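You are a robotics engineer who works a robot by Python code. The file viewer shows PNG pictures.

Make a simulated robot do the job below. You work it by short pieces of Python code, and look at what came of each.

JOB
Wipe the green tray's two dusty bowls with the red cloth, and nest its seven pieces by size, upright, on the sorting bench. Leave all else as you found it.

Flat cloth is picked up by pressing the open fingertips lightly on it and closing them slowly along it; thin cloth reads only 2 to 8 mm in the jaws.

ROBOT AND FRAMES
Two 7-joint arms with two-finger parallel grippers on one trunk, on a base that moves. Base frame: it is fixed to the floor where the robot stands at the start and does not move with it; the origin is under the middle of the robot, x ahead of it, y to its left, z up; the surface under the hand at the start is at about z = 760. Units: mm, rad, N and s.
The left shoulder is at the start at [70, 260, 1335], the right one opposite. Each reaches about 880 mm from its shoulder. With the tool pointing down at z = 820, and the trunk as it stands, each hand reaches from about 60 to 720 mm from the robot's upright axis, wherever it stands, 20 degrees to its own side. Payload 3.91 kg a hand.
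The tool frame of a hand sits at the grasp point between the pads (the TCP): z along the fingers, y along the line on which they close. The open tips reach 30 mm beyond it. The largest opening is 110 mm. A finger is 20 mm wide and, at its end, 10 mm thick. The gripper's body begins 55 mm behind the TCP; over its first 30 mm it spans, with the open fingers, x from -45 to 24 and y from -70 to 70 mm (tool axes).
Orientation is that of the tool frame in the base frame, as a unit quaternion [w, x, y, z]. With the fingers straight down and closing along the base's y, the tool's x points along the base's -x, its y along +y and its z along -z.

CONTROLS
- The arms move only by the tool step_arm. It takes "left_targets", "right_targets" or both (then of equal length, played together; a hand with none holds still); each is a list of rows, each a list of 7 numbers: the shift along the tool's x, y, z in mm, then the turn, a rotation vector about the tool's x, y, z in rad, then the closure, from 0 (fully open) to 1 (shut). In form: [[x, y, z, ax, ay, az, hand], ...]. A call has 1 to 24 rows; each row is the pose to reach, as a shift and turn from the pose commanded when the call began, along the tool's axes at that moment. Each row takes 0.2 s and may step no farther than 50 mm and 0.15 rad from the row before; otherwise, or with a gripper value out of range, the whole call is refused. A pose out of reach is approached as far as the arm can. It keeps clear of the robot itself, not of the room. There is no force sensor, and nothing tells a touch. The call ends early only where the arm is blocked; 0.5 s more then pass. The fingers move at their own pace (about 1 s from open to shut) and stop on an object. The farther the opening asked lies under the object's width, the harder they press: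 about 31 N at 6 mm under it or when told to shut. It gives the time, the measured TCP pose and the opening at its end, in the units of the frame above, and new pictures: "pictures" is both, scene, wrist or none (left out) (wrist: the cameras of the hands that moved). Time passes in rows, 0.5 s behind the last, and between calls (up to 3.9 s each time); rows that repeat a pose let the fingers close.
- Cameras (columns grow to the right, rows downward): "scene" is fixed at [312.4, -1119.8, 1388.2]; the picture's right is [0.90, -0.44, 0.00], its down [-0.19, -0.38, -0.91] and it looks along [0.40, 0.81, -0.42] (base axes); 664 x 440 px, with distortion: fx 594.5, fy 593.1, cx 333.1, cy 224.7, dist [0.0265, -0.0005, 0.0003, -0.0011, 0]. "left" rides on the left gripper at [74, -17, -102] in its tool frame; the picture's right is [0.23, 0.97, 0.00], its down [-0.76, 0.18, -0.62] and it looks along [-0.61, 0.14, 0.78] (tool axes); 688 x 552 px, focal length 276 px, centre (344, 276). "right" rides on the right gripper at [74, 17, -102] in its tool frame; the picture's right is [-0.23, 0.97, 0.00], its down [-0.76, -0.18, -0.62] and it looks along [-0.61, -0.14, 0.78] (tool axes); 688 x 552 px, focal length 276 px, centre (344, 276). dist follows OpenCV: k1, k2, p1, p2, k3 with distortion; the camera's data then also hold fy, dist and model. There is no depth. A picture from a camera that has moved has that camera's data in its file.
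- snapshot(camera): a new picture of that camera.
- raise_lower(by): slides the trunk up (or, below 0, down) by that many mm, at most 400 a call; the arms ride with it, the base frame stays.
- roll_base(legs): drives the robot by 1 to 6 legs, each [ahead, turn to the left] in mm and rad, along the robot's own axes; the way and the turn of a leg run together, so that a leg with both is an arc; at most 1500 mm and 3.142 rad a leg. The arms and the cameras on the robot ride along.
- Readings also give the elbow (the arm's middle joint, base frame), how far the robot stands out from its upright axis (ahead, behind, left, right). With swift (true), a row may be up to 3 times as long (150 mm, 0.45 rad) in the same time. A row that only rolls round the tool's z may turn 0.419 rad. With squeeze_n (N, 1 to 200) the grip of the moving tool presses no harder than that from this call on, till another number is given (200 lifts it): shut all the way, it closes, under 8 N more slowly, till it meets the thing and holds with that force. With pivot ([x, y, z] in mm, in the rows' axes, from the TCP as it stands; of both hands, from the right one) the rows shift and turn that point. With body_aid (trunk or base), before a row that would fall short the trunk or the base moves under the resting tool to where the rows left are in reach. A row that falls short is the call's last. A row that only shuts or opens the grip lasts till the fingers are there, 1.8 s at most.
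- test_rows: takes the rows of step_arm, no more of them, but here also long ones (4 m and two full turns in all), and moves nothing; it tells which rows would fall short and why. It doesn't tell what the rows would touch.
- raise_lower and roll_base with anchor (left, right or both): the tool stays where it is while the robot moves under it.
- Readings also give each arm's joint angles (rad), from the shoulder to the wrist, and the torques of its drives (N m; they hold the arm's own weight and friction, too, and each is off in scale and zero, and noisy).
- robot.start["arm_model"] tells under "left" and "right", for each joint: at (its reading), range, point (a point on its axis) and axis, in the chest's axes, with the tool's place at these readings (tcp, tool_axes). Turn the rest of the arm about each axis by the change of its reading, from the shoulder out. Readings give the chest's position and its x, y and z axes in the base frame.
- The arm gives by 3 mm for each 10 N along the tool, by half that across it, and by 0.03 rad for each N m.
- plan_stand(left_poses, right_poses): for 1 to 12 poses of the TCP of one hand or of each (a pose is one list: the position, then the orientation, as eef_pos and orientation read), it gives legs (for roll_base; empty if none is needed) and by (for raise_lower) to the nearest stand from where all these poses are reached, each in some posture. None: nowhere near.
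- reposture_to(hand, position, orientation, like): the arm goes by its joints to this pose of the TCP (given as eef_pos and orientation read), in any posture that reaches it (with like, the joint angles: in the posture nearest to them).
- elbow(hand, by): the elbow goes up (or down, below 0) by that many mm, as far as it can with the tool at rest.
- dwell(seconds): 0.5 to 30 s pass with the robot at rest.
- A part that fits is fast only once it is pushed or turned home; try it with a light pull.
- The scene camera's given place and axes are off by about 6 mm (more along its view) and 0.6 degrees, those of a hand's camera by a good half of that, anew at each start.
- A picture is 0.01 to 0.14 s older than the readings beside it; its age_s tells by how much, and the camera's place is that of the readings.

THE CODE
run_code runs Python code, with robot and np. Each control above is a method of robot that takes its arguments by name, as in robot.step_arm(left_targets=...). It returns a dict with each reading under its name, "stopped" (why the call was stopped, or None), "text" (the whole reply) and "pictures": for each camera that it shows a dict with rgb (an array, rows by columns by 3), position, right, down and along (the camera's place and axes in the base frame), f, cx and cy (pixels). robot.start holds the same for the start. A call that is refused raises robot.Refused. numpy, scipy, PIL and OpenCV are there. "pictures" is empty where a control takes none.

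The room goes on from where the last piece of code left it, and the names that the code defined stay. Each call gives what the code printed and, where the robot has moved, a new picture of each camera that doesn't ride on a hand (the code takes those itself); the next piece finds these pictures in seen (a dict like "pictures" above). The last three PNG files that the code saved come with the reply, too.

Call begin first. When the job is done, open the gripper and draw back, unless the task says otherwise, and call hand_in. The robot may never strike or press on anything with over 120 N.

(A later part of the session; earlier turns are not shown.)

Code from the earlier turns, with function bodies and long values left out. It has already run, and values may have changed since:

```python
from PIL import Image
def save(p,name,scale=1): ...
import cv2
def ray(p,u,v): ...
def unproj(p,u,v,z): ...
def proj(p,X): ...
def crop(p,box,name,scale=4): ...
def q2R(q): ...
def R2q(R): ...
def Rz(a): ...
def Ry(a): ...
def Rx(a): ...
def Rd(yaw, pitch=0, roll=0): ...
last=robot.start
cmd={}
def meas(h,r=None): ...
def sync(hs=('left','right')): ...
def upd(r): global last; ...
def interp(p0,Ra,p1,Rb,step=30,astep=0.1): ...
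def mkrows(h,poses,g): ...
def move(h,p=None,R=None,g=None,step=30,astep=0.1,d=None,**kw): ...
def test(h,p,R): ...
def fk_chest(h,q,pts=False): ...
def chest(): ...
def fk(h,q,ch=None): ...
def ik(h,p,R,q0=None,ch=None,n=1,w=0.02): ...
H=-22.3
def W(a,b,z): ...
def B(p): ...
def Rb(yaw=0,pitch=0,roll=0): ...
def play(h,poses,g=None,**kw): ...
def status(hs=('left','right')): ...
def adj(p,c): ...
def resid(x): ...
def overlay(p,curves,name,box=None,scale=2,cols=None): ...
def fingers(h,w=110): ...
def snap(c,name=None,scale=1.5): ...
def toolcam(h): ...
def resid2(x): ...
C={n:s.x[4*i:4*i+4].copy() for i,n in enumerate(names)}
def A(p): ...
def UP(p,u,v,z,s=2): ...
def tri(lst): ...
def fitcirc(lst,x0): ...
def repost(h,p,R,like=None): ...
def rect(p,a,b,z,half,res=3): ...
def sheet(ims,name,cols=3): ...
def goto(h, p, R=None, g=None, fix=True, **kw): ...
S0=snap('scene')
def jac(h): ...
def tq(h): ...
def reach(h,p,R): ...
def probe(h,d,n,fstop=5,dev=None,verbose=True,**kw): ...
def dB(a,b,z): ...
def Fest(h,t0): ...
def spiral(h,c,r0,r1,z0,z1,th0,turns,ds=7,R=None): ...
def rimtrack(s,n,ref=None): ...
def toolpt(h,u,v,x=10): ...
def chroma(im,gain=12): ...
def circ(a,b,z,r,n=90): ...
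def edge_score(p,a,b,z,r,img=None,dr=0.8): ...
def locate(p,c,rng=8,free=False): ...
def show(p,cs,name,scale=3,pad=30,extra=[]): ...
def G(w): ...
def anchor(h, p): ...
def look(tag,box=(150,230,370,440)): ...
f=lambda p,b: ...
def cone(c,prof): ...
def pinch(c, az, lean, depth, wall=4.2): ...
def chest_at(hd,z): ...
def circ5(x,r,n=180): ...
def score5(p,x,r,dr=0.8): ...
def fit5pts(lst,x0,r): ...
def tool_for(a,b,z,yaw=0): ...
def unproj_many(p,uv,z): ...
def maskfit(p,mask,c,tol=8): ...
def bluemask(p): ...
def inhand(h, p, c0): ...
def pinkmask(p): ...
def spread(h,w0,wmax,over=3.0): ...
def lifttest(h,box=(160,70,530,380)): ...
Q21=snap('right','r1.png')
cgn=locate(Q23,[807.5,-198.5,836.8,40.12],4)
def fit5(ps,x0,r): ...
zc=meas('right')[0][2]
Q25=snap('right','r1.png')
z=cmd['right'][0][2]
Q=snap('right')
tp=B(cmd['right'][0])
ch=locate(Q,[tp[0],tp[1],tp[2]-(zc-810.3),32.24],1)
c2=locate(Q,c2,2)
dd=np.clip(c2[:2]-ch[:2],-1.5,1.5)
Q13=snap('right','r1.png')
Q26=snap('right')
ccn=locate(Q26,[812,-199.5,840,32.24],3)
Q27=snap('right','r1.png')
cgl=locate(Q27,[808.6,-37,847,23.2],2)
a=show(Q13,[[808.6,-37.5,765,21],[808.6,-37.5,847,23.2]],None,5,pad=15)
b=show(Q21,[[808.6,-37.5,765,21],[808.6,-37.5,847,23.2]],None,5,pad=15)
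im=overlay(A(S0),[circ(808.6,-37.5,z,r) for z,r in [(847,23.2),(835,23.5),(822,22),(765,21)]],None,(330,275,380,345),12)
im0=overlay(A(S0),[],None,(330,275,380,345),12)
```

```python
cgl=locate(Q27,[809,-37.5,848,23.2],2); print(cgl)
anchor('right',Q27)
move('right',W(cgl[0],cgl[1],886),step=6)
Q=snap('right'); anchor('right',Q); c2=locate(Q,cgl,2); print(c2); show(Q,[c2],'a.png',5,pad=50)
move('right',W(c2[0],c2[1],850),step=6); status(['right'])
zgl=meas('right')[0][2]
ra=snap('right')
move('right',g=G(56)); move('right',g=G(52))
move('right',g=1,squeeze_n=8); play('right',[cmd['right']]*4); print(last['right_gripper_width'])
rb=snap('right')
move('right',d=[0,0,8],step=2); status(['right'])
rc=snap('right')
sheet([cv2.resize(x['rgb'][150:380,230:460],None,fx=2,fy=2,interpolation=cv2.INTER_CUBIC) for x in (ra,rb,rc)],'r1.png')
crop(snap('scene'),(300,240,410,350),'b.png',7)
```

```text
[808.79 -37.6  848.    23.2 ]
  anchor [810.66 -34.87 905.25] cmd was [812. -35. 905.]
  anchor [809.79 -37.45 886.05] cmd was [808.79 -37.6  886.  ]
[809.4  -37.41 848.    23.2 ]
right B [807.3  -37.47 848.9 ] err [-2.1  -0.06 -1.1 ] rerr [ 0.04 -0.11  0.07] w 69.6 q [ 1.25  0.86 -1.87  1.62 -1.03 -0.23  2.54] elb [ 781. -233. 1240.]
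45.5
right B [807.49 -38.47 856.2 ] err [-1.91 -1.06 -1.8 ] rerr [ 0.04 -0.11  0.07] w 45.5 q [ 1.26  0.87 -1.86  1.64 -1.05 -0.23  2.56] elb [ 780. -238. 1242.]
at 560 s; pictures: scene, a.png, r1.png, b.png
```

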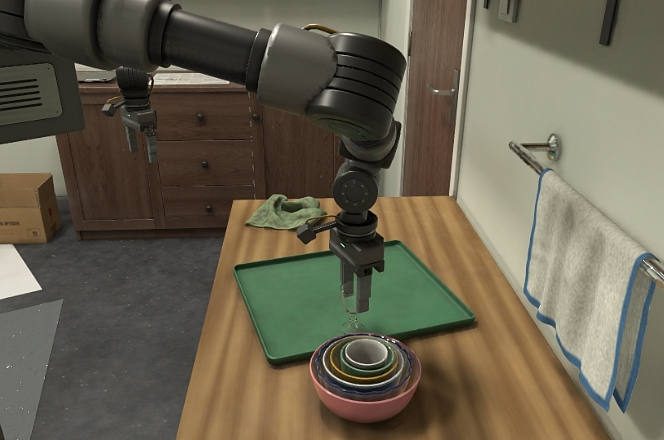

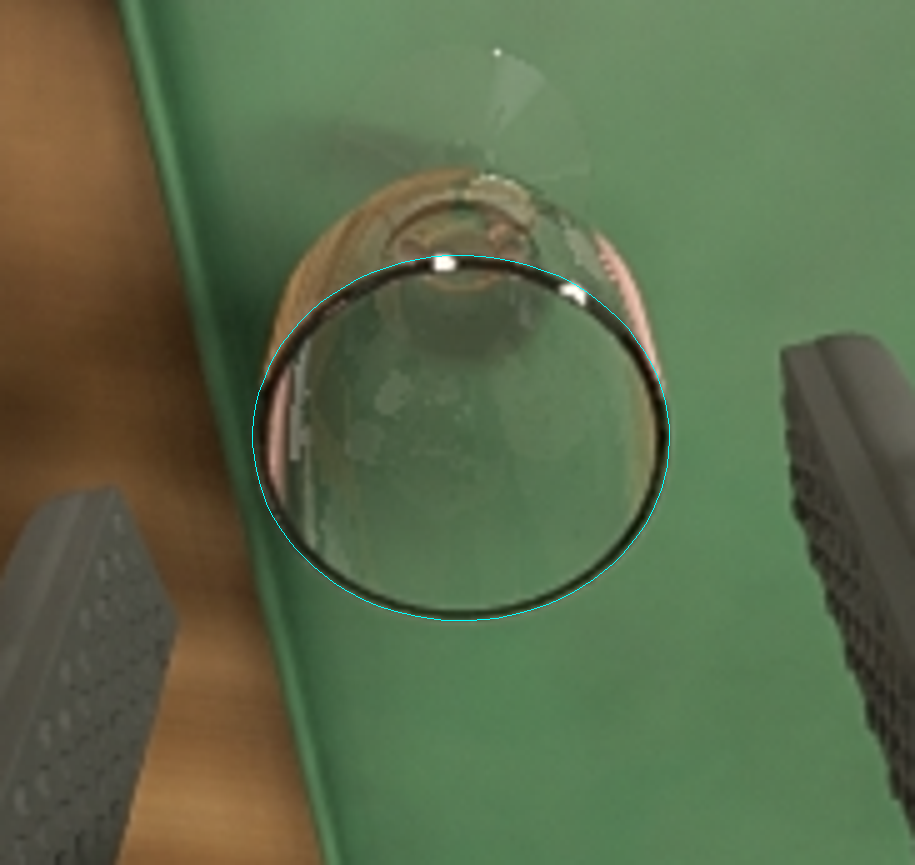

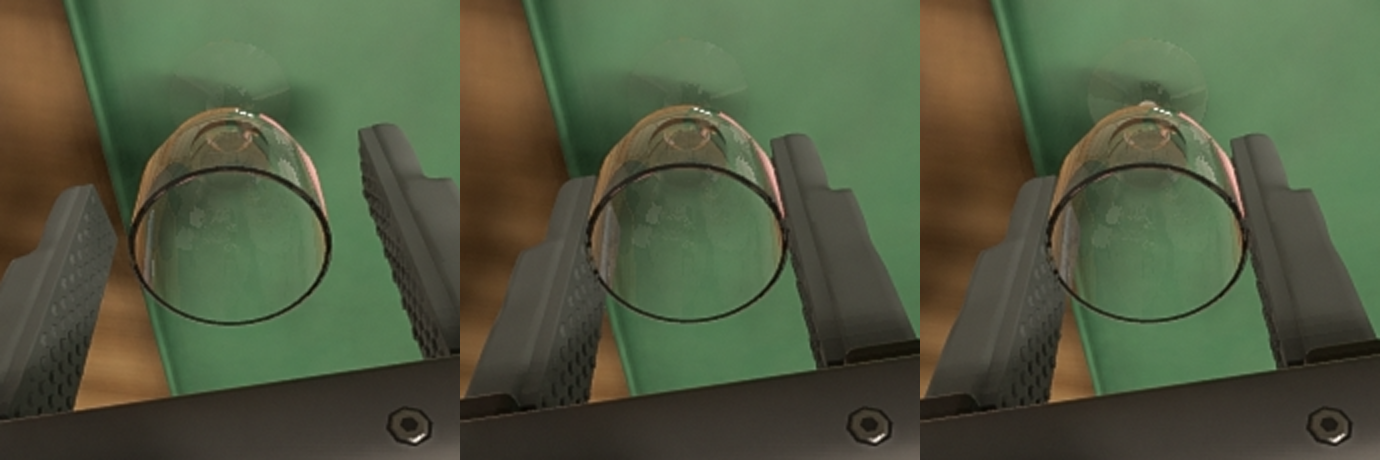

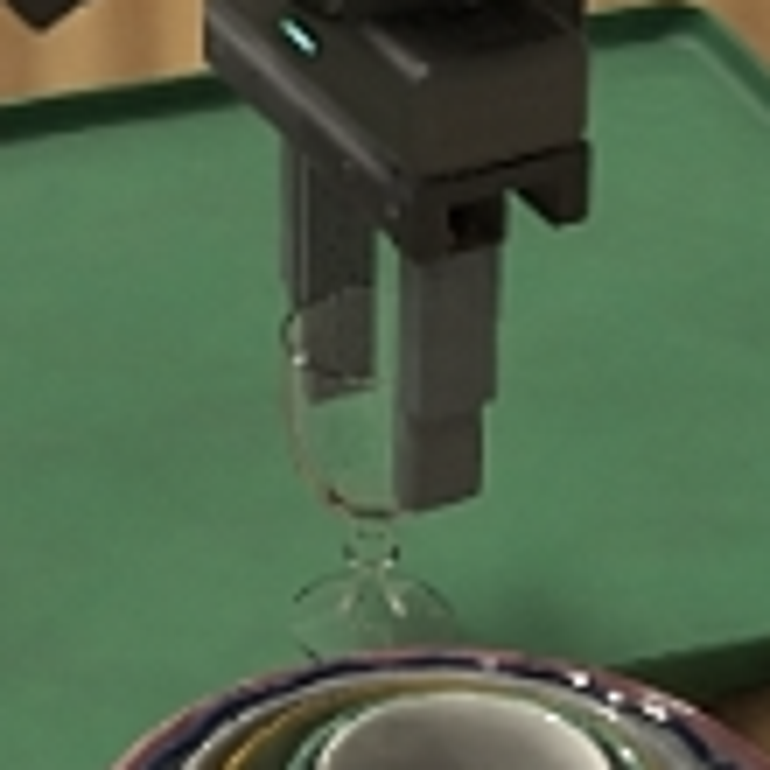

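```python
assert reach('right',W(809,-37.5,946),Rb(22)); move('right',W(809,-37.5,946),step=9)
assert reach('right',W(ccn[0],ccn[1],946),Rb(22)); move('right',W(ccn[0]+1,ccn[1],946),step=12)
move('right',d=[0,0,-10],step=4); status(['right'])
Q28=snap('right','r1.png'); anchor('right',Q28); tp=B(cmd['right'][0])
ch=locate(Q28,[tp[0],tp[1],tp[2]-(zgl-848),23.2],2); c2=locate(Q28,ccn,2); print('glass',ch,'cup',c2)
show(Q28,[c2,ch,[ch[0],ch[1],ch[2]-83,21]],'a.png',6)
crop(snap('scene'),(310,260,430,390),'b.png',7)
```

```text
right B [ 810.78 -199.35  935.  ] err [-1.84  0.31 -1.  ] rerr [ 0.04 -0.11  0.07] w 45.5 q [ 1.36  1.33 -1.81  1.88 -1.15 -0.18  2.33] elb [ 724. -392. 1300.]
  anchor [ 810.79 -199.04  935.63] cmd was [ 812.63 -199.66  936.  ]
glass [ 809.59 -199.96  934.73   23.2 ] cup [ 811.5  -199.07  840.     32.24]
at 567 s; pictures: scene, r1.png, a.png, b.png
```

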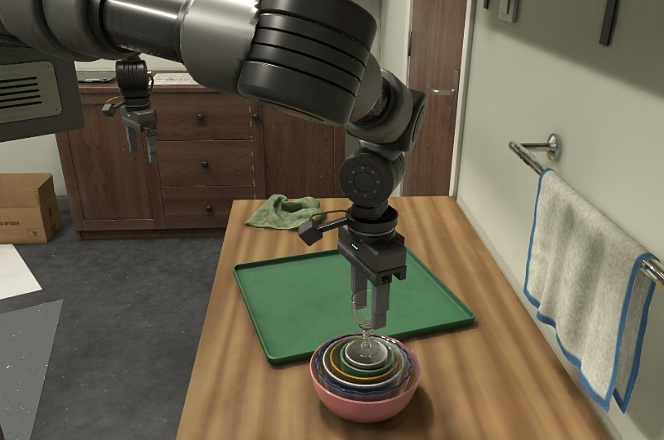

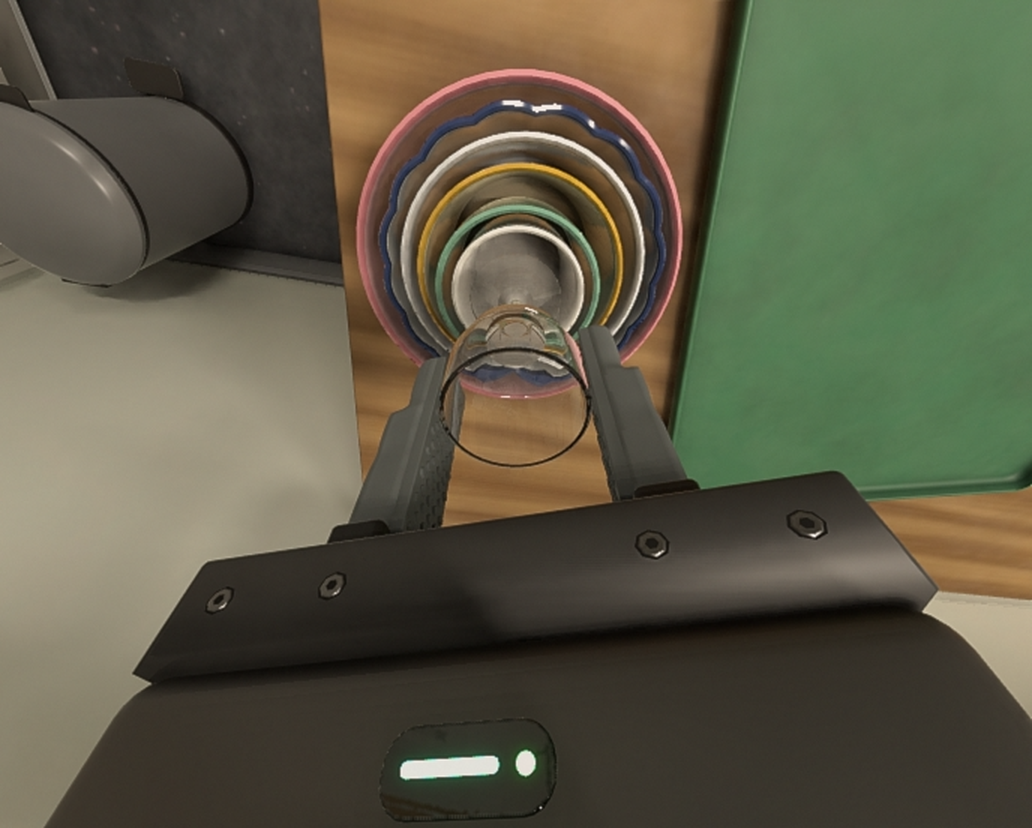

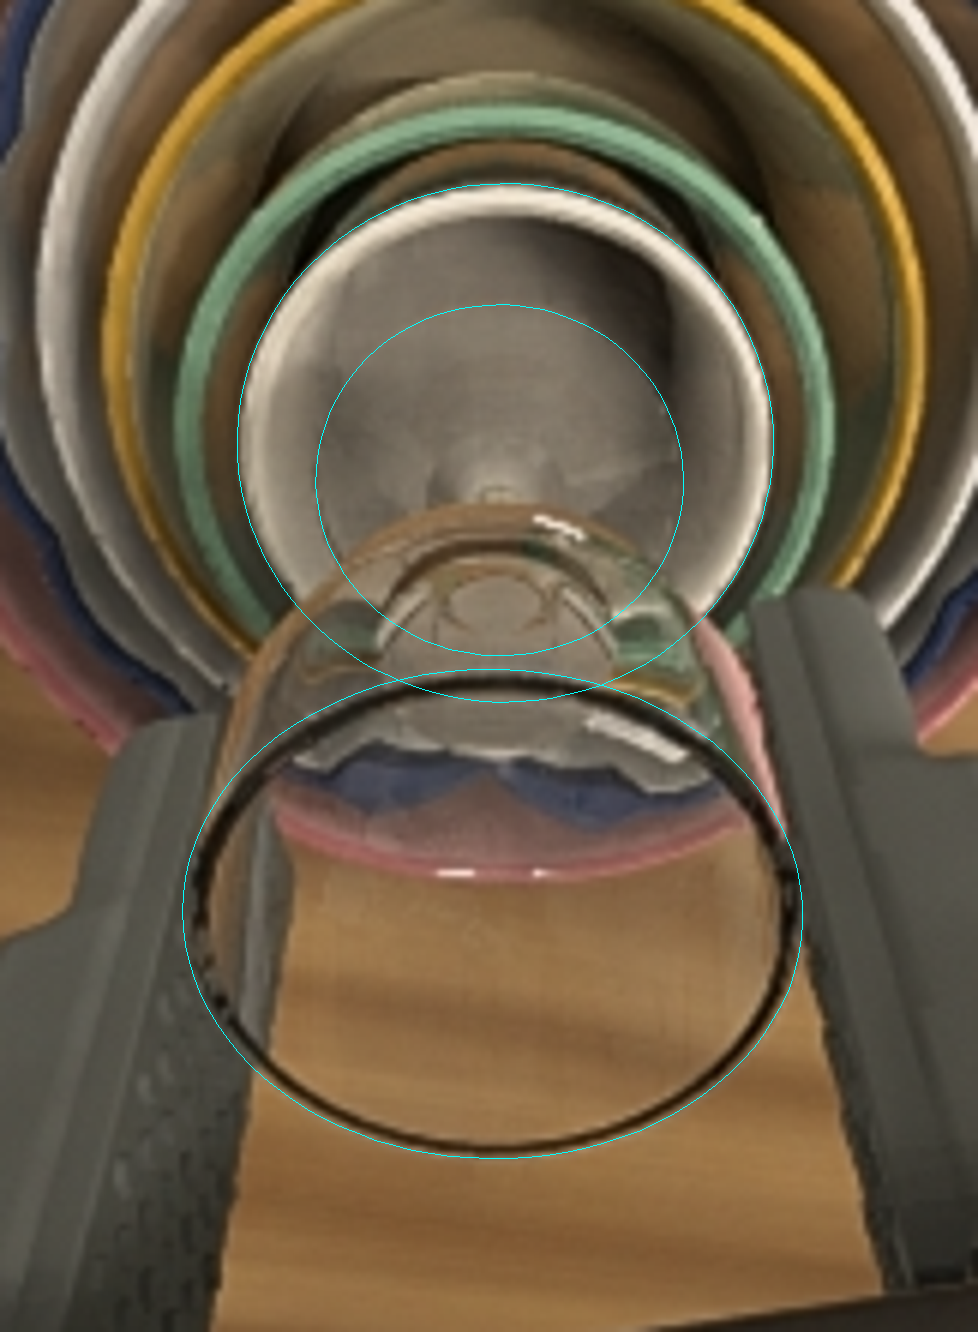

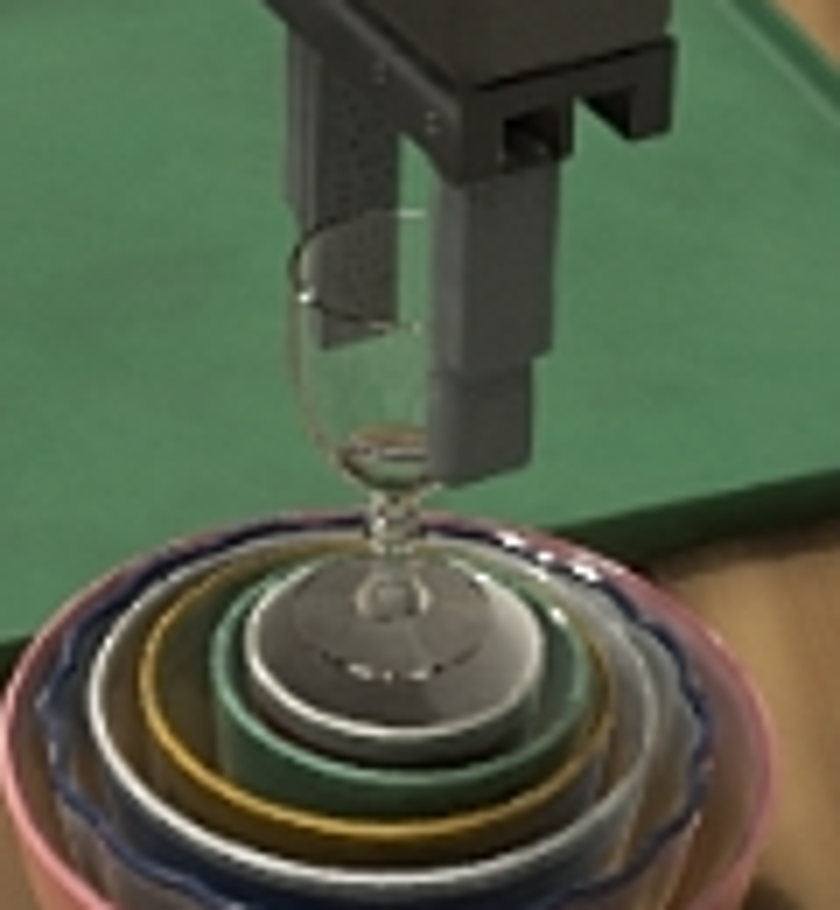

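```python
move('right',d=dB(1.0,0.5,0))
z=cmd['right'][0][2]; move('right',d=[0,0,912-z],step=4)
Q=snap('right'); anchor('right',Q); tp=B(cmd['right'][0])
ch=locate(Q,[tp[0],tp[1],tp[2]-2.5,23.2],2); c2=locate(Q,ccn,2); print('glass',ch,'cup',c2); show(Q,[c2,ch],'a.png',6)
dd=np.clip(c2[:2]-ch[:2],-1.5,1.5); move('right',d=dB(dd[0],dd[1],-12),step=3)
t0=probe('right',[0,0,-1.0],18,fstop=3.0)
Q29=snap('right','r1.png'); crop(snap('scene'),(310,280,430,410),'b.png',7)
```

```text
anchor [ 812.7  -197.87  911.82] cmd was [ 811.79 -198.54  912.  ]
glass [ 812.68 -198.53  909.32   23.2 ] cup [ 811.46 -198.84  840.     32.24]
cmd [ 811.48 -198.19  898.82] err [-0.59 -2.2  -0.22] F [0. 0. 0.] tq [11.79  5.02  6.9   0.61  0.09 -0.02 -0.01]
cmd [ 811.48 -198.19  897.82] err [ 0.31 -0.97 -0.52] F [ 0.9 -0.2 -0.6] tq [11.95  5.11  6.8   0.18  0.16  0.01 -0.03]
cmd [ 811.48 -198.19  896.82] err [ 0.26 -1.1   0.38] F [-1.6  0.3  3.8] tq [12.71  5.1   7.08  1.25  0.09  0.02 -0.01]
cmd [ 811.48 -198.19  895.82] err [-1.22 -1.71 -1.02] F [ 0.2  0.6 -0.5] tq [12.09  4.7   7.31  0.66  0.1   0.05  0.  ]
cmd [ 811.48 -198.19  894.82] err [-1.13 -1.67 -0.12] F [ 0.3 -0.4 -1.9] tq [11.81  5.08  6.17  0.34  0.05  0.09  0.  ]
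cmd [ 811.48 -198.19  893.82] err [-2.05 -1.29 -1.52] F [-0.5 -0.2  0.8] tq [12.32  5.18  6.69  0.9   0.03 -0.08  0.06]
cmd [ 811.48 -198.19  892.82] err [-0.04 -0.9  -0.92] F [-0.5  0.5 -0.3] tq [12.48  4.58  6.39  0.84 -0.04  0.16  0.01]
cmd [ 811.48 -198.19  891.82] err [-0.32 -1.01 -0.12] F [-0.9  1.7  0.1] tq [12.34  4.09  7.19  1.32  0.13  0.17  0.02]
cmd [ 811.48 -198.19  890.82] err [-0.28 -1.64 -0.02] F [-0.8  0.3  0.7] tq [12.63  4.84  6.39  1.05  0.09  0.06  0.  ]
cmd [ 811.48 -198.19  889.82] err [-0.56 -1.76  0.88] F [-1.5  0.1  2.7] tq [12.74  5.17  6.74  1.41  0.08 -0.04  0.02]
cmd [ 811.48 -198.19  888.82] err [-2.98 -2.43 -0.32] F [-0.1 -0.4  3.9] tq [13.32  5.49  7.53  0.66 -0.05  0.21  0.03]
cmd [ 811.48 -198.19  887.82] err [-1.73 -0.73 -1.12] F [-1.3  0.4  2.6] tq [12.68  5.03  7.03  1.42  0.11 -0.03  0.04]
cmd [ 811.48 -198.19  886.82] err [-1.73 -0.73 -0.22] F [ 0.2  0.3 -1.3] tq [12.39  4.68  6.17  0.54  0.1   0.14 -0.1 ]
cmd [ 811.48 -198.19  885.82] err [-0.38 -1.14 -0.12] F [ 0.9 -0.  -1. ] tq [12.37  4.96  6.7   0.24  0.12  0.02  0.02]
cmd [ 811.48 -198.19  884.82] err [-0.15 -1.16  0.78] F [-0.1  0.5 -0.7] tq [12.48  4.59  6.41  0.7   0.09  0.15 -0.03]
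cmd [ 811.48 -198.19  883.82] err [-0.1  -1.03  1.38] F [ 0.9  0.6 -3.7] tq [11.47  4.44  6.63  0.24  0.12  0.1   0.02]
at 578 s; pictures: scene, a.png, r1.png, b.png
```

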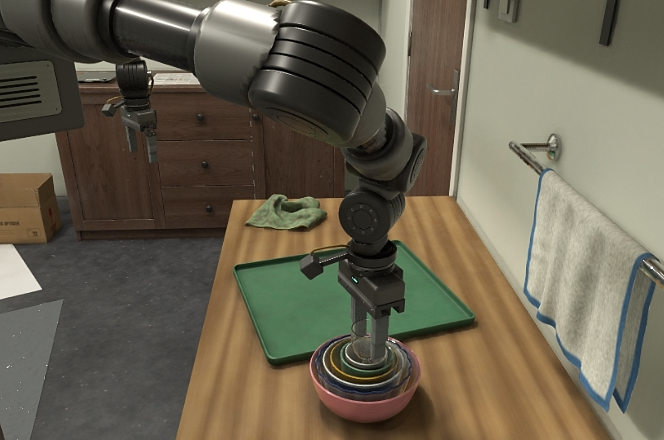

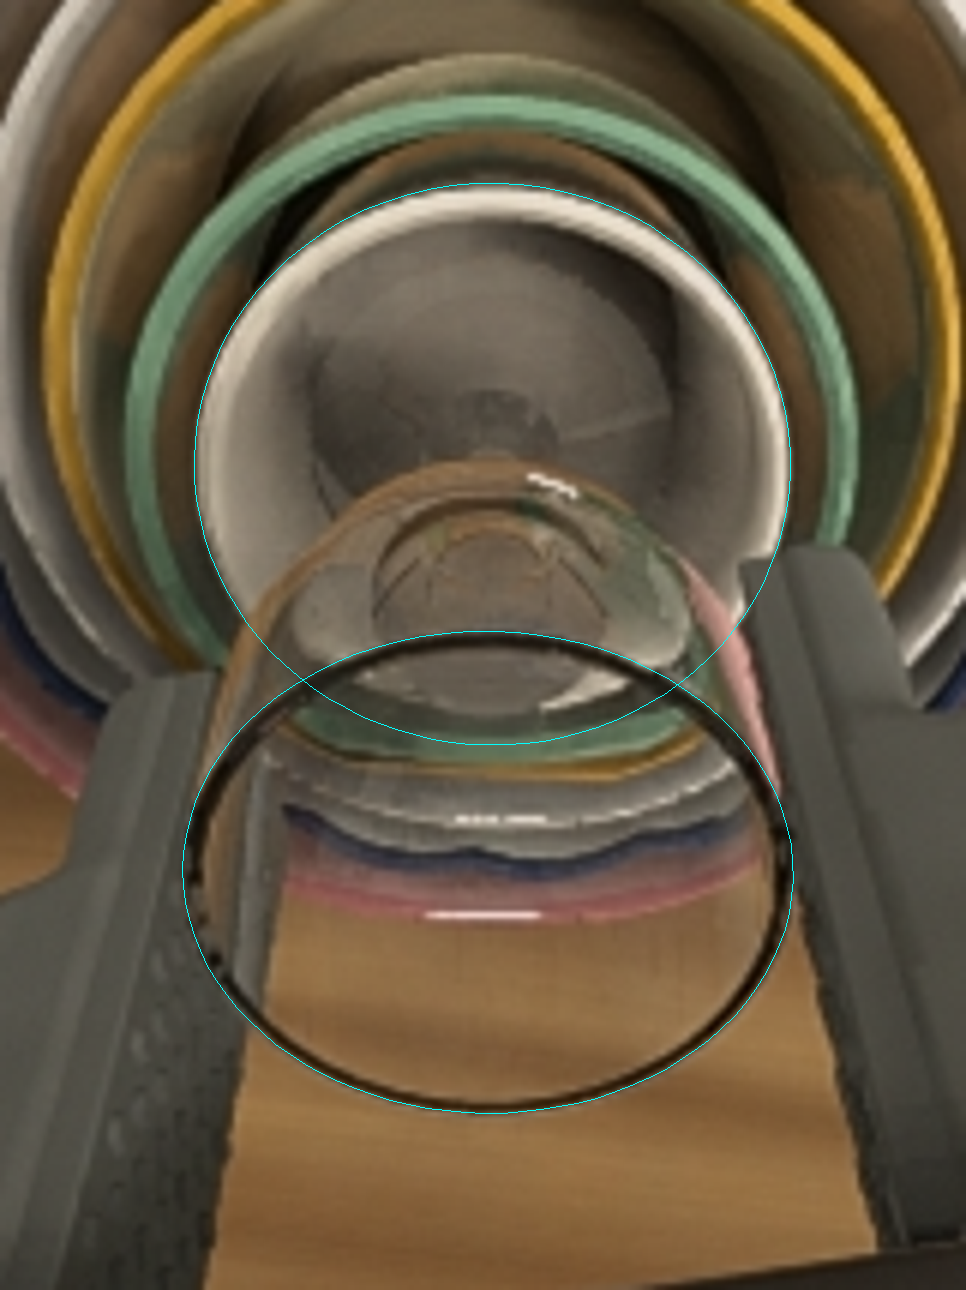

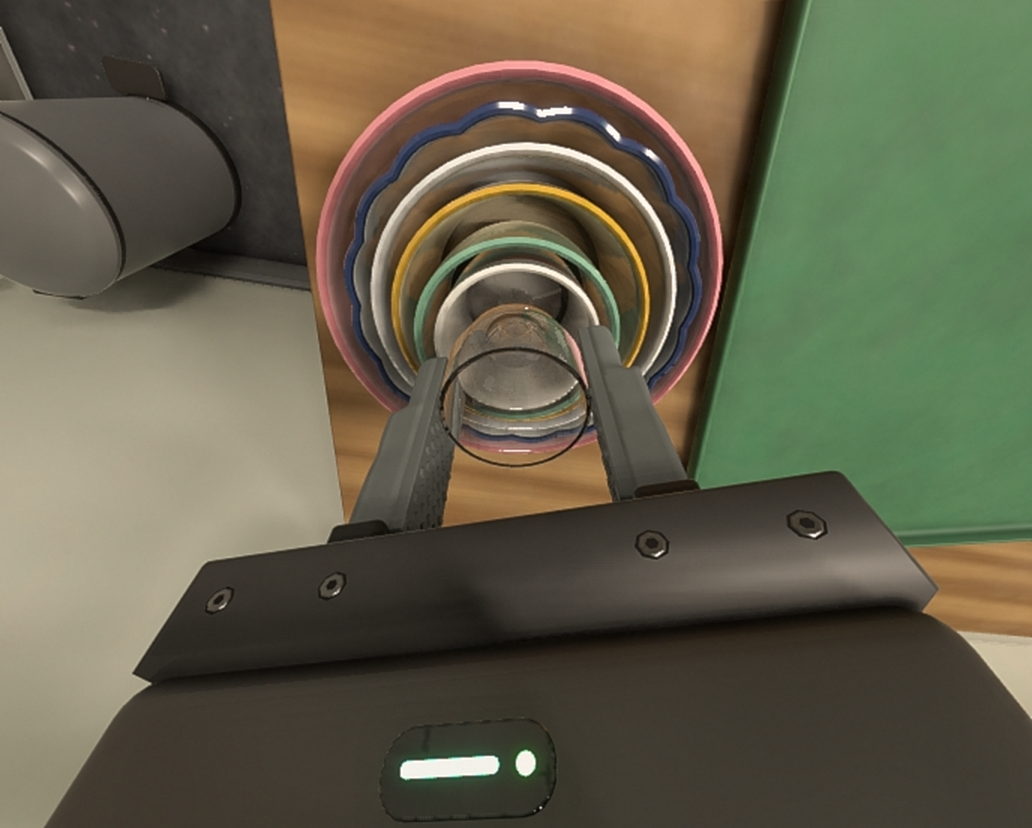

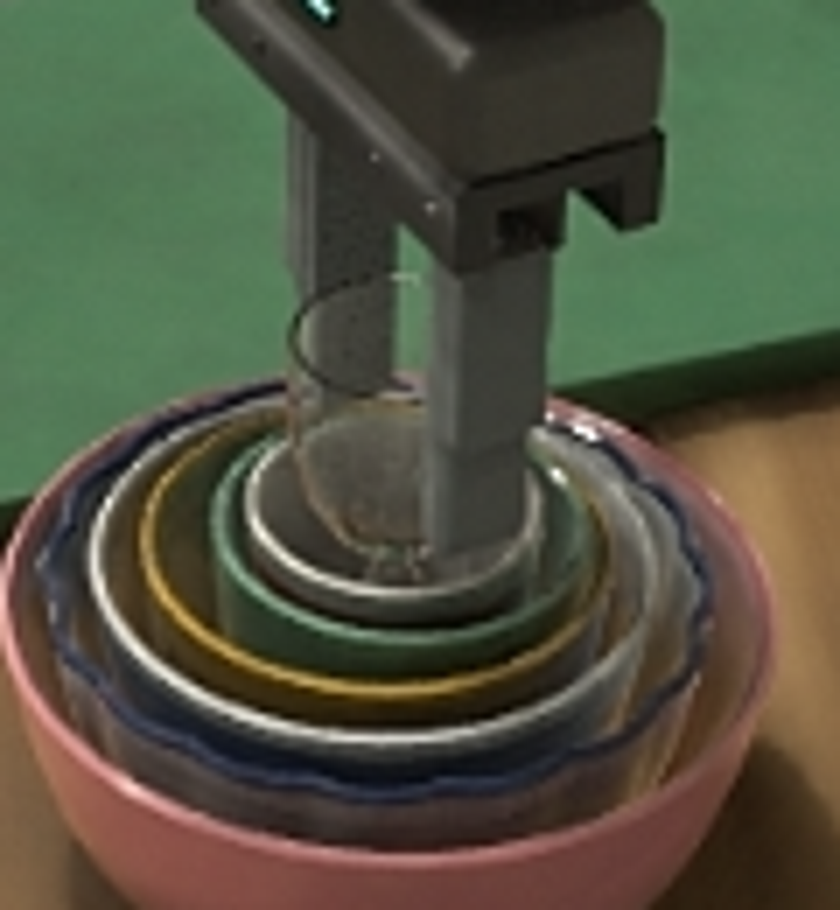

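```python
move('right',d=[0,0,1.0])
for w in (49,54,68): move('right',g=G(w)); print(last['right_gripper_width'])
move('right',d=[0,0,55],step=7); status(['right'])
Q30=snap('right','r1.png'); cgf=locate(Q30,[811.5,-199,884,23.2],3); print('glass',cgf,'cup',locate(Q30,ccn,2))
show(Q30,[cgf,locate(Q30,ccn,2)],'a.png',5,pad=60)
crop(snap('scene'),(300,280,440,430),'b.png',7)
```

```text
49.2
54.2
68.2
right B [ 811.02 -199.15  939.3 ] err [-0.45 -0.96 -0.52] rerr [-0.11 -0.04  0.07] w 68.2 q [ 1.37  1.34 -1.82  1.88 -1.16 -0.18  2.33] elb [ 724. -393. 1301.]
glass [ 809.82 -199.82  884.     23.2 ] cup [ 810.66 -199.18  840.     32.24]
at 583 s; pictures: scene, r1.png, a.png, b.png
```

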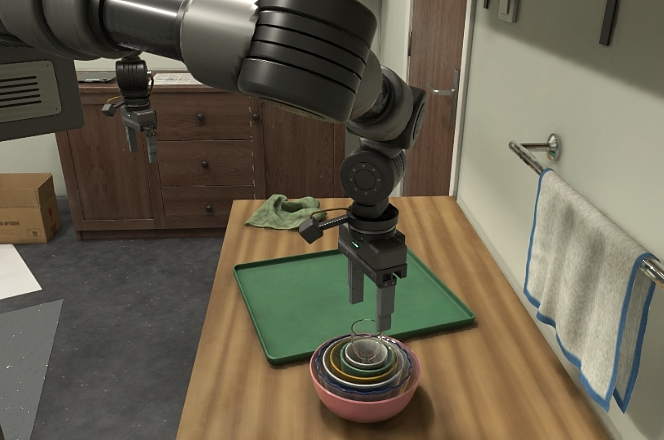

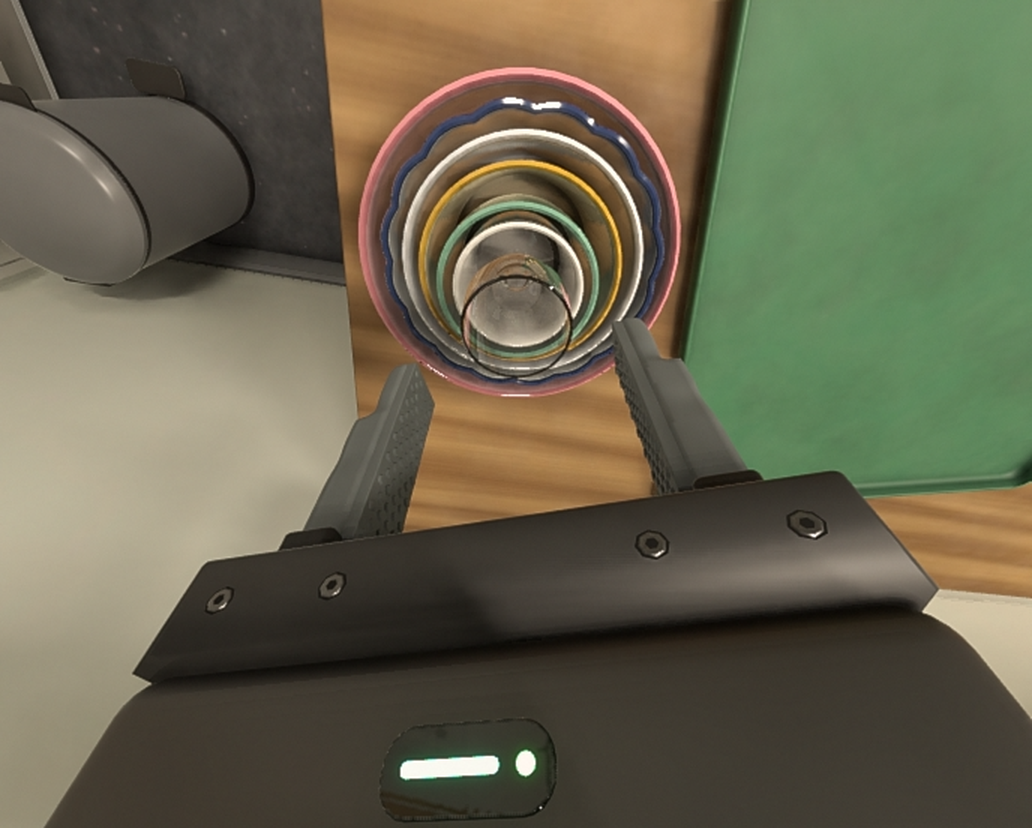

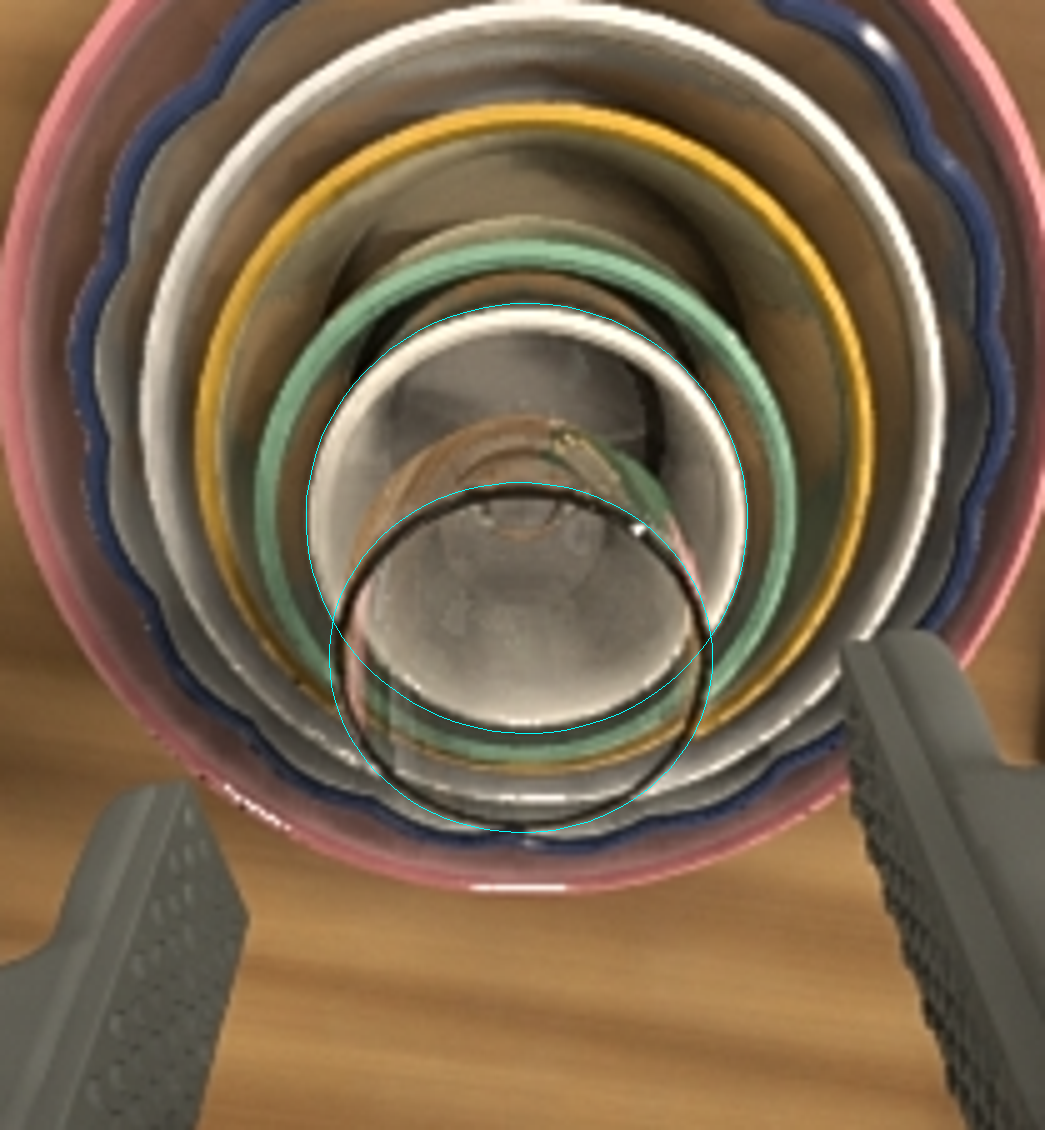

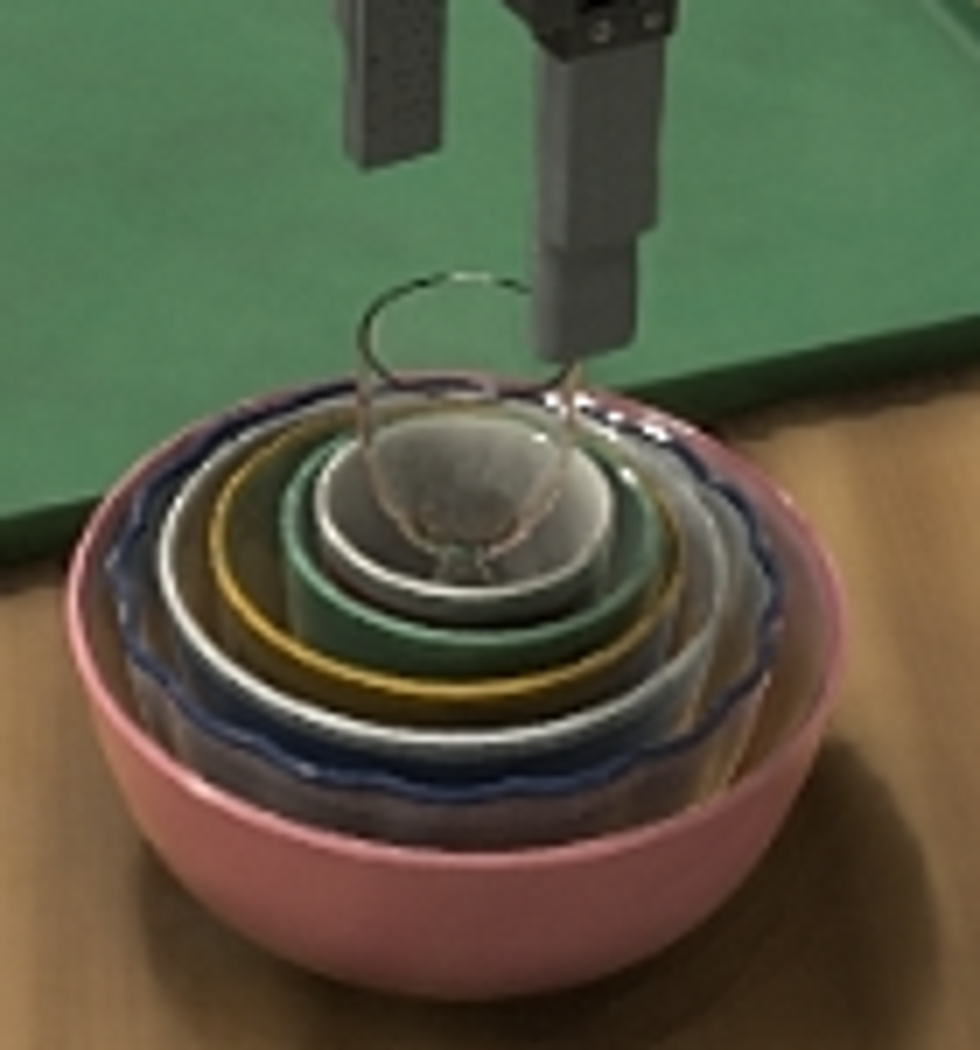

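```python
move('right',g=0,squeeze_n=200)
r=upd(robot.raise_lower(by=95)); sync()
move('right',W(760,0,1020),Rb(35),step=20)
status(); print(last['chest position'],last['robot x, y, heading'])
p=W(715,480,960)
print(reach('left',p,Rb(10)))
```

```text
left B [303.67 664.75 995.1 ] err [-0.31 -1.1   0.9 ] rerr [0. 0. 0.] w 109.7 q [ 1.27  1.03 -1.71  1.52 -1.17 -0.13  2.06] elb [  97.  625. 1357.]
right B [ 759.97    0.19 1019.7 ] err [-0.03  0.19 -0.3 ] rerr [-0.05 -0.16 -0.3 ] w 109.6 q [ 1.38  0.83 -1.83  1.9  -1.24 -0.25  2.64] elb [ 791. -218. 1368.]
[191.7, -80.5, 1425.2] [191.2, -79.2, 0.242]
left hand would fall short: row 1 (row 1: joint 3 at its end (1 is at the shoulder); short by 55.0 mm and 0.07 rad; the last pose is in reach with the trunk moved by -50.0 mm; with body_aid the robot looks for a place from which the rows are in reach)
False
at 588 s; pictures: scene
```

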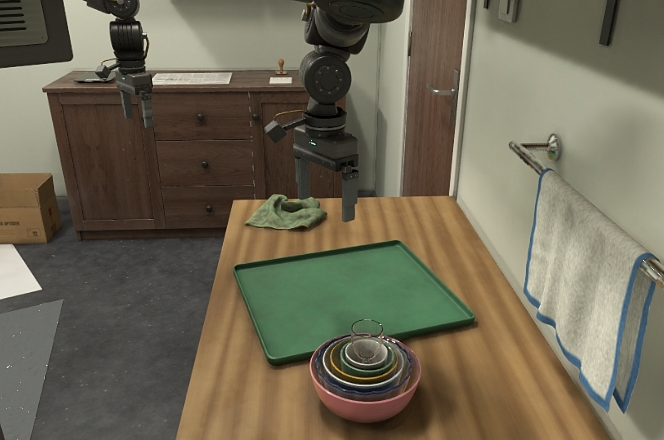

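```python
pl=snap('left','l1.png')
for R in [Rb(40,0),Rb(45,15)]:
    print(reach('left',W(300,600,1000),R))
print('mat/paper',UP(S0,63,299,0,1),UP(S0,40,290,0,1),UP(S0,35,439,0,1),'box',UP(S0,50,243,0,1))
for uv in [(0,0),(344,0),(687,0),(687,250),(0,100)]: print(uv,UP(pl,*uv,0,1))
```

```text
True
True
mat/paper [-300.71 1356.59    0.  ] [-426.54 1439.59    0.  ] [-107.42  537.03    0.  ] box [-550.52 1910.4     0.  ]
(0, 0) [ 926.17 -104.66    0.  ]
(344, 0) [176.29 511.85   0.  ]
(687, 0) [-575.89 1130.26    0.  ]
(687, 250) [-543.01 2195.93    0.  ]
(0, 100) [1220.36  -36.88    0.  ]
at 588 s; pictures: scene, l1.png
```

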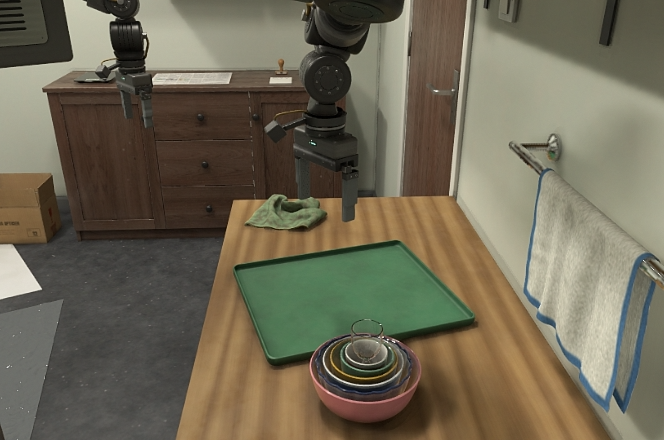

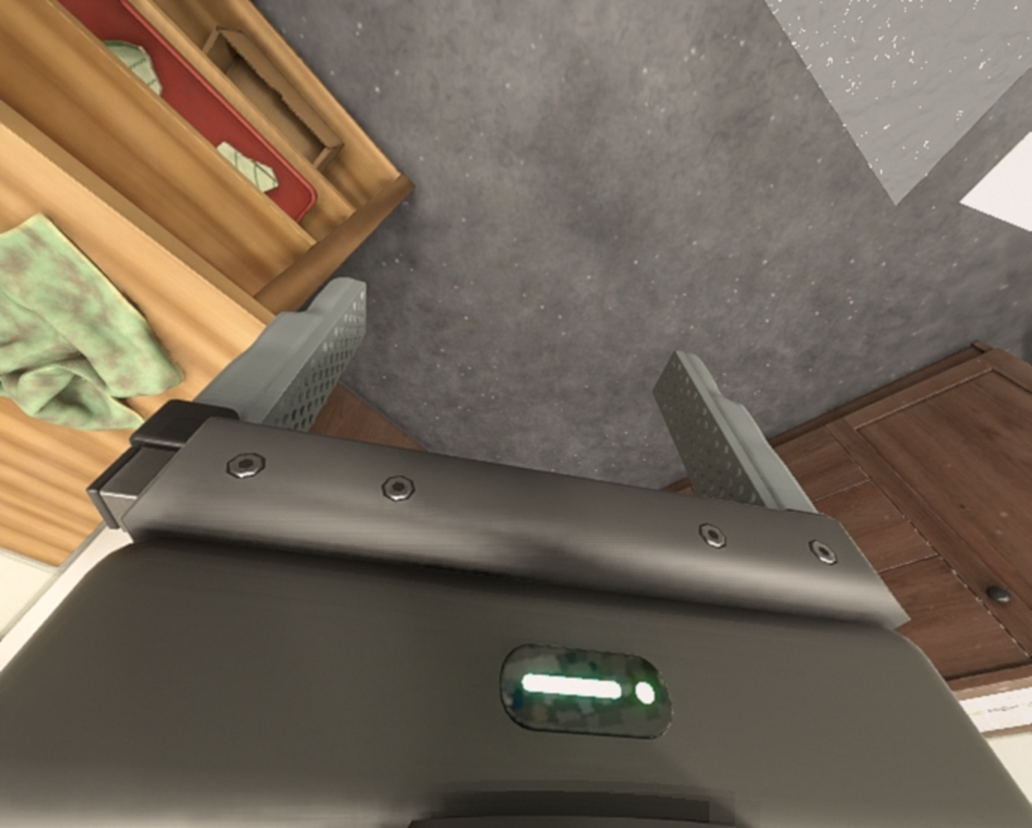

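```python
hd=np.degrees(last['robot x, y, heading'][2])-H; print(hd,B([*last['robot x, y, heading'][:2],0]))
r=upd(robot.roll_base(legs=[[0,float(np.radians(91-hd))]])); hd=np.degrees(last['robot x, y, heading'][2])-H; print(hd)
r=upd(robot.roll_base(legs=[[430,0]])); hd=np.degrees(last['robot x, y, heading'][2])-H; print(hd,B([*last['robot x, y, heading'][:2],0]))
r=upd(robot.roll_base(legs=[[0,float(np.radians(-hd))]])); upd(robot.dwell(seconds=1)); sync(); status()
print(np.degrees(last['robot x, y, heading'][2])-H,B([*last['robot x, y, heading'][:2],0]))
p=W(705,490,960)
if reach('left',p,Rb(0)): move('left',p,Rb(0),step=25)
L7=snap('left','l1.png'); Image.fromarray(rect(L7,700,459,765,170,3)).save('a.png')
```

```text
36.165578642165926 [206.95  -0.72   0.  ]
91.62789321082961
91.91437210839503 [194.07 427.3    0.  ]
left B [653.86 917.75 994.6 ] err [0. 0. 0.] rerr [0. 0. 0.] w 109.7 q [ 1.27  1.03 -1.71  1.52 -1.17 -0.13  2.06] elb [ 459. 1004. 1355.]
right B [ 648.74  109.56 1021.2 ] err [0. 0. 0.] rerr [0. 0. 0.] w 109.6 q [ 1.38  0.83 -1.82  1.9  -1.24 -0.25  2.64] elb [ 548.  -83. 1368.]
1.5016320367511184 [195.7  426.24   0.  ]
at 604 s; pictures: scene, l1.png, a.png
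```

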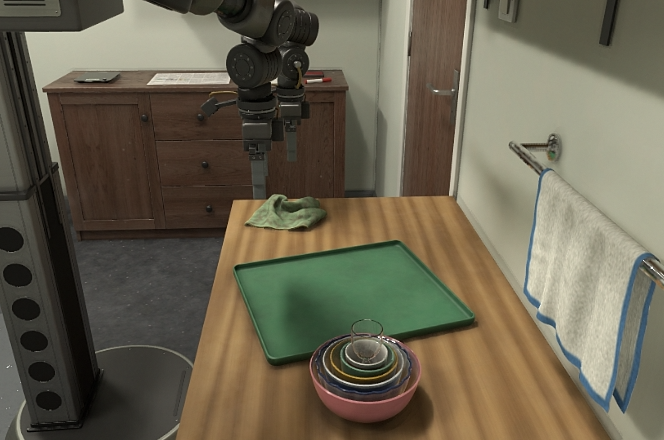

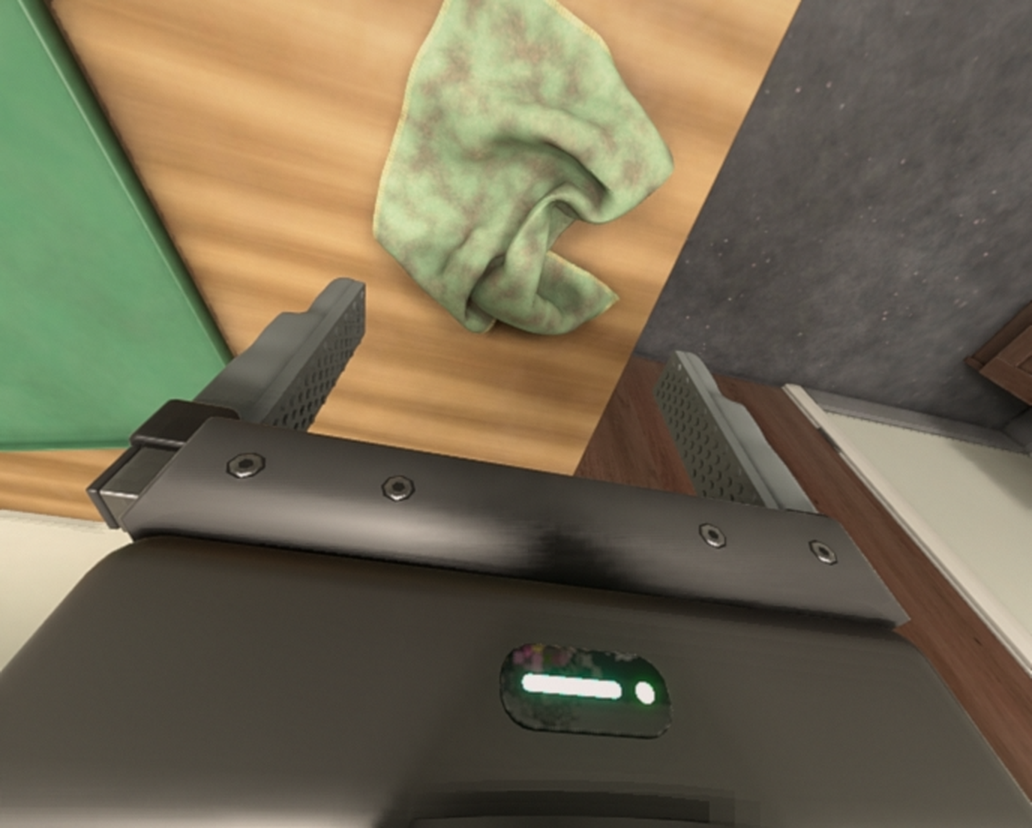

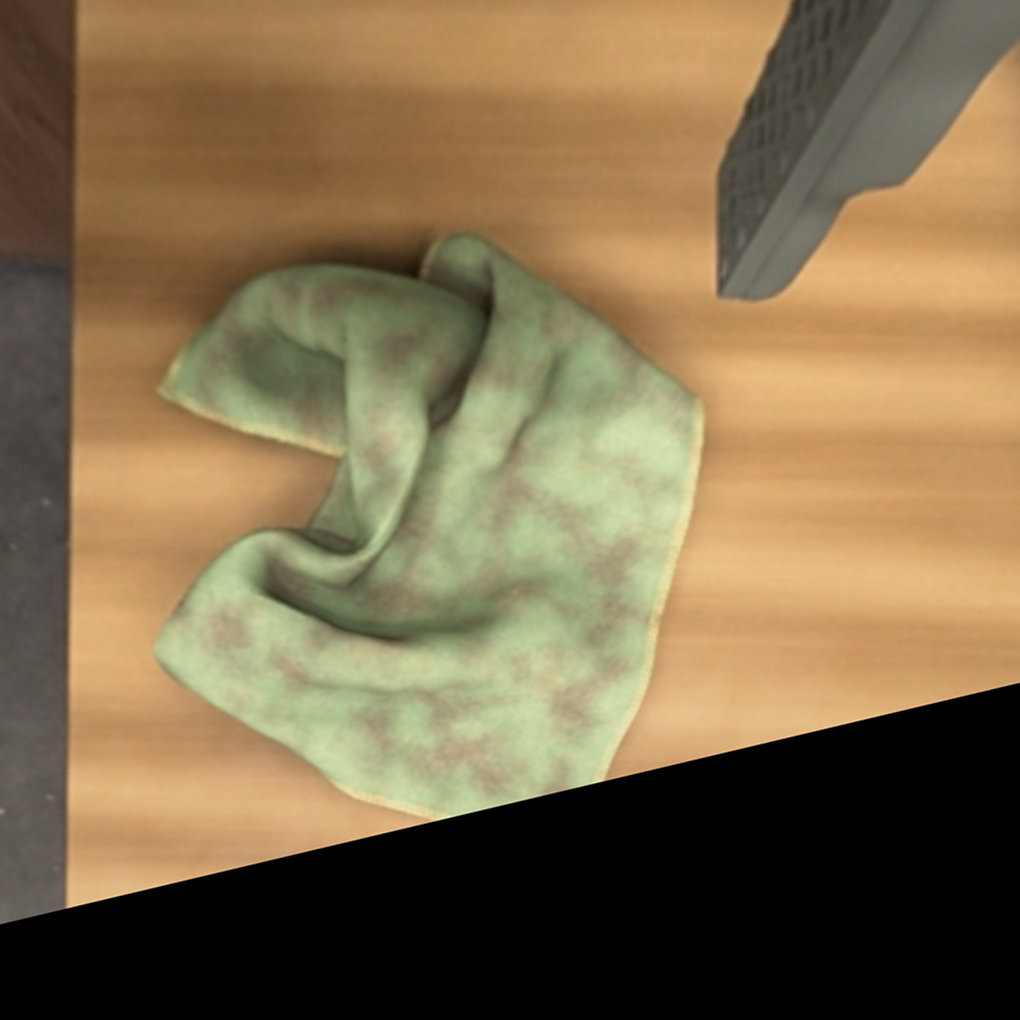

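```python
move('left',W(690,760,980),step=25)
r=upd(robot.raise_lower(by=-50)); upd(robot.dwell(seconds=0.5)); sync()
p=W(706,432,900); assert reach('right',p,Rb(-5)); move('right',p,Rb(-5),g=G(38),step=20)
Q=snap('right','r1.png'); Image.fromarray(rect(Q,700,459,765,170,3)).save('a.png'); anchor('right',Q)
assert reach('right',W(706,432,790),Rb(-5))
move('right',W(706,432,803),step=12)
t0=probe('right',[0,0,-1.5],10,fstop=5)
```

```text
anchor [706.87 433.07 899.46] cmd was [706. 432. 900.]
cmd [706.  432.  801.5] err [-1.59 -1.19  0.2 ] F [0. 0. 0.] tq [21.75 -3.69  4.44  0.74  0.15  0.23  0.05]
cmd [706. 432. 800.] err [-0.43 -0.6   0.9 ] F [ 1.5 -0.2  0.2] tq [22.61 -3.46  4.51 -0.31  0.08  0.11  0.05]
cmd [706.  432.  798.5] err [-1.56 -0.74  0.5 ] F [-0.1 -0.1  0.9] tq [22.56 -3.74  4.25  0.38  0.13  0.15  0.01]
cmd [706. 432. 797.] err [-1.51  0.47  0.2 ] F [ 0.1 -0.4  0.3] tq [22.44 -3.21  4.47  0.42  0.11 -0.11  0.01]
cmd [706.  432.  795.5] err [-0.71 -0.18  0.2 ] F [ 0.1 -0.7  0.1] tq [22.44 -3.29  3.96  0.11 -0.01  0.05  0.12]
cmd [706. 432. 794.] err [-0.54 -0.86  1.7 ] F [-0.5 -0.2  0.8] tq [22.47 -4.    3.9   0.35 -0.03  0.14  0.01]
cmd [706.  432.  792.5] err [-0.16 -1.79  3.  ] F [-0.9 -0.3  0.9] tq [22.3  -3.74  4.13  0.75  0.03  0.11  0.07]
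cmd [706. 432. 791.] err [-1.61 -1.41  2.9 ] F [-0.9 -0.1 -2.3] tq [20.81 -3.37  4.03  0.69  0.05  0.13 -0.01]
cmd [706.  432.  789.5] err [0.03 0.13 4.  ] F [-0.3  0.6 -4.6] tq [20.12 -3.36  3.91  0.77  0.35  0.18  0.02]
cmd [706. 432. 788.] err [ 0.11 -0.06  5.3 ] F [ 0.6  0.9 -7.7] tq [19.42 -3.67  2.55 -0.01  0.29  0.07  0.  ]
at 620 s; pictures: scene, r1.png, a.png
```

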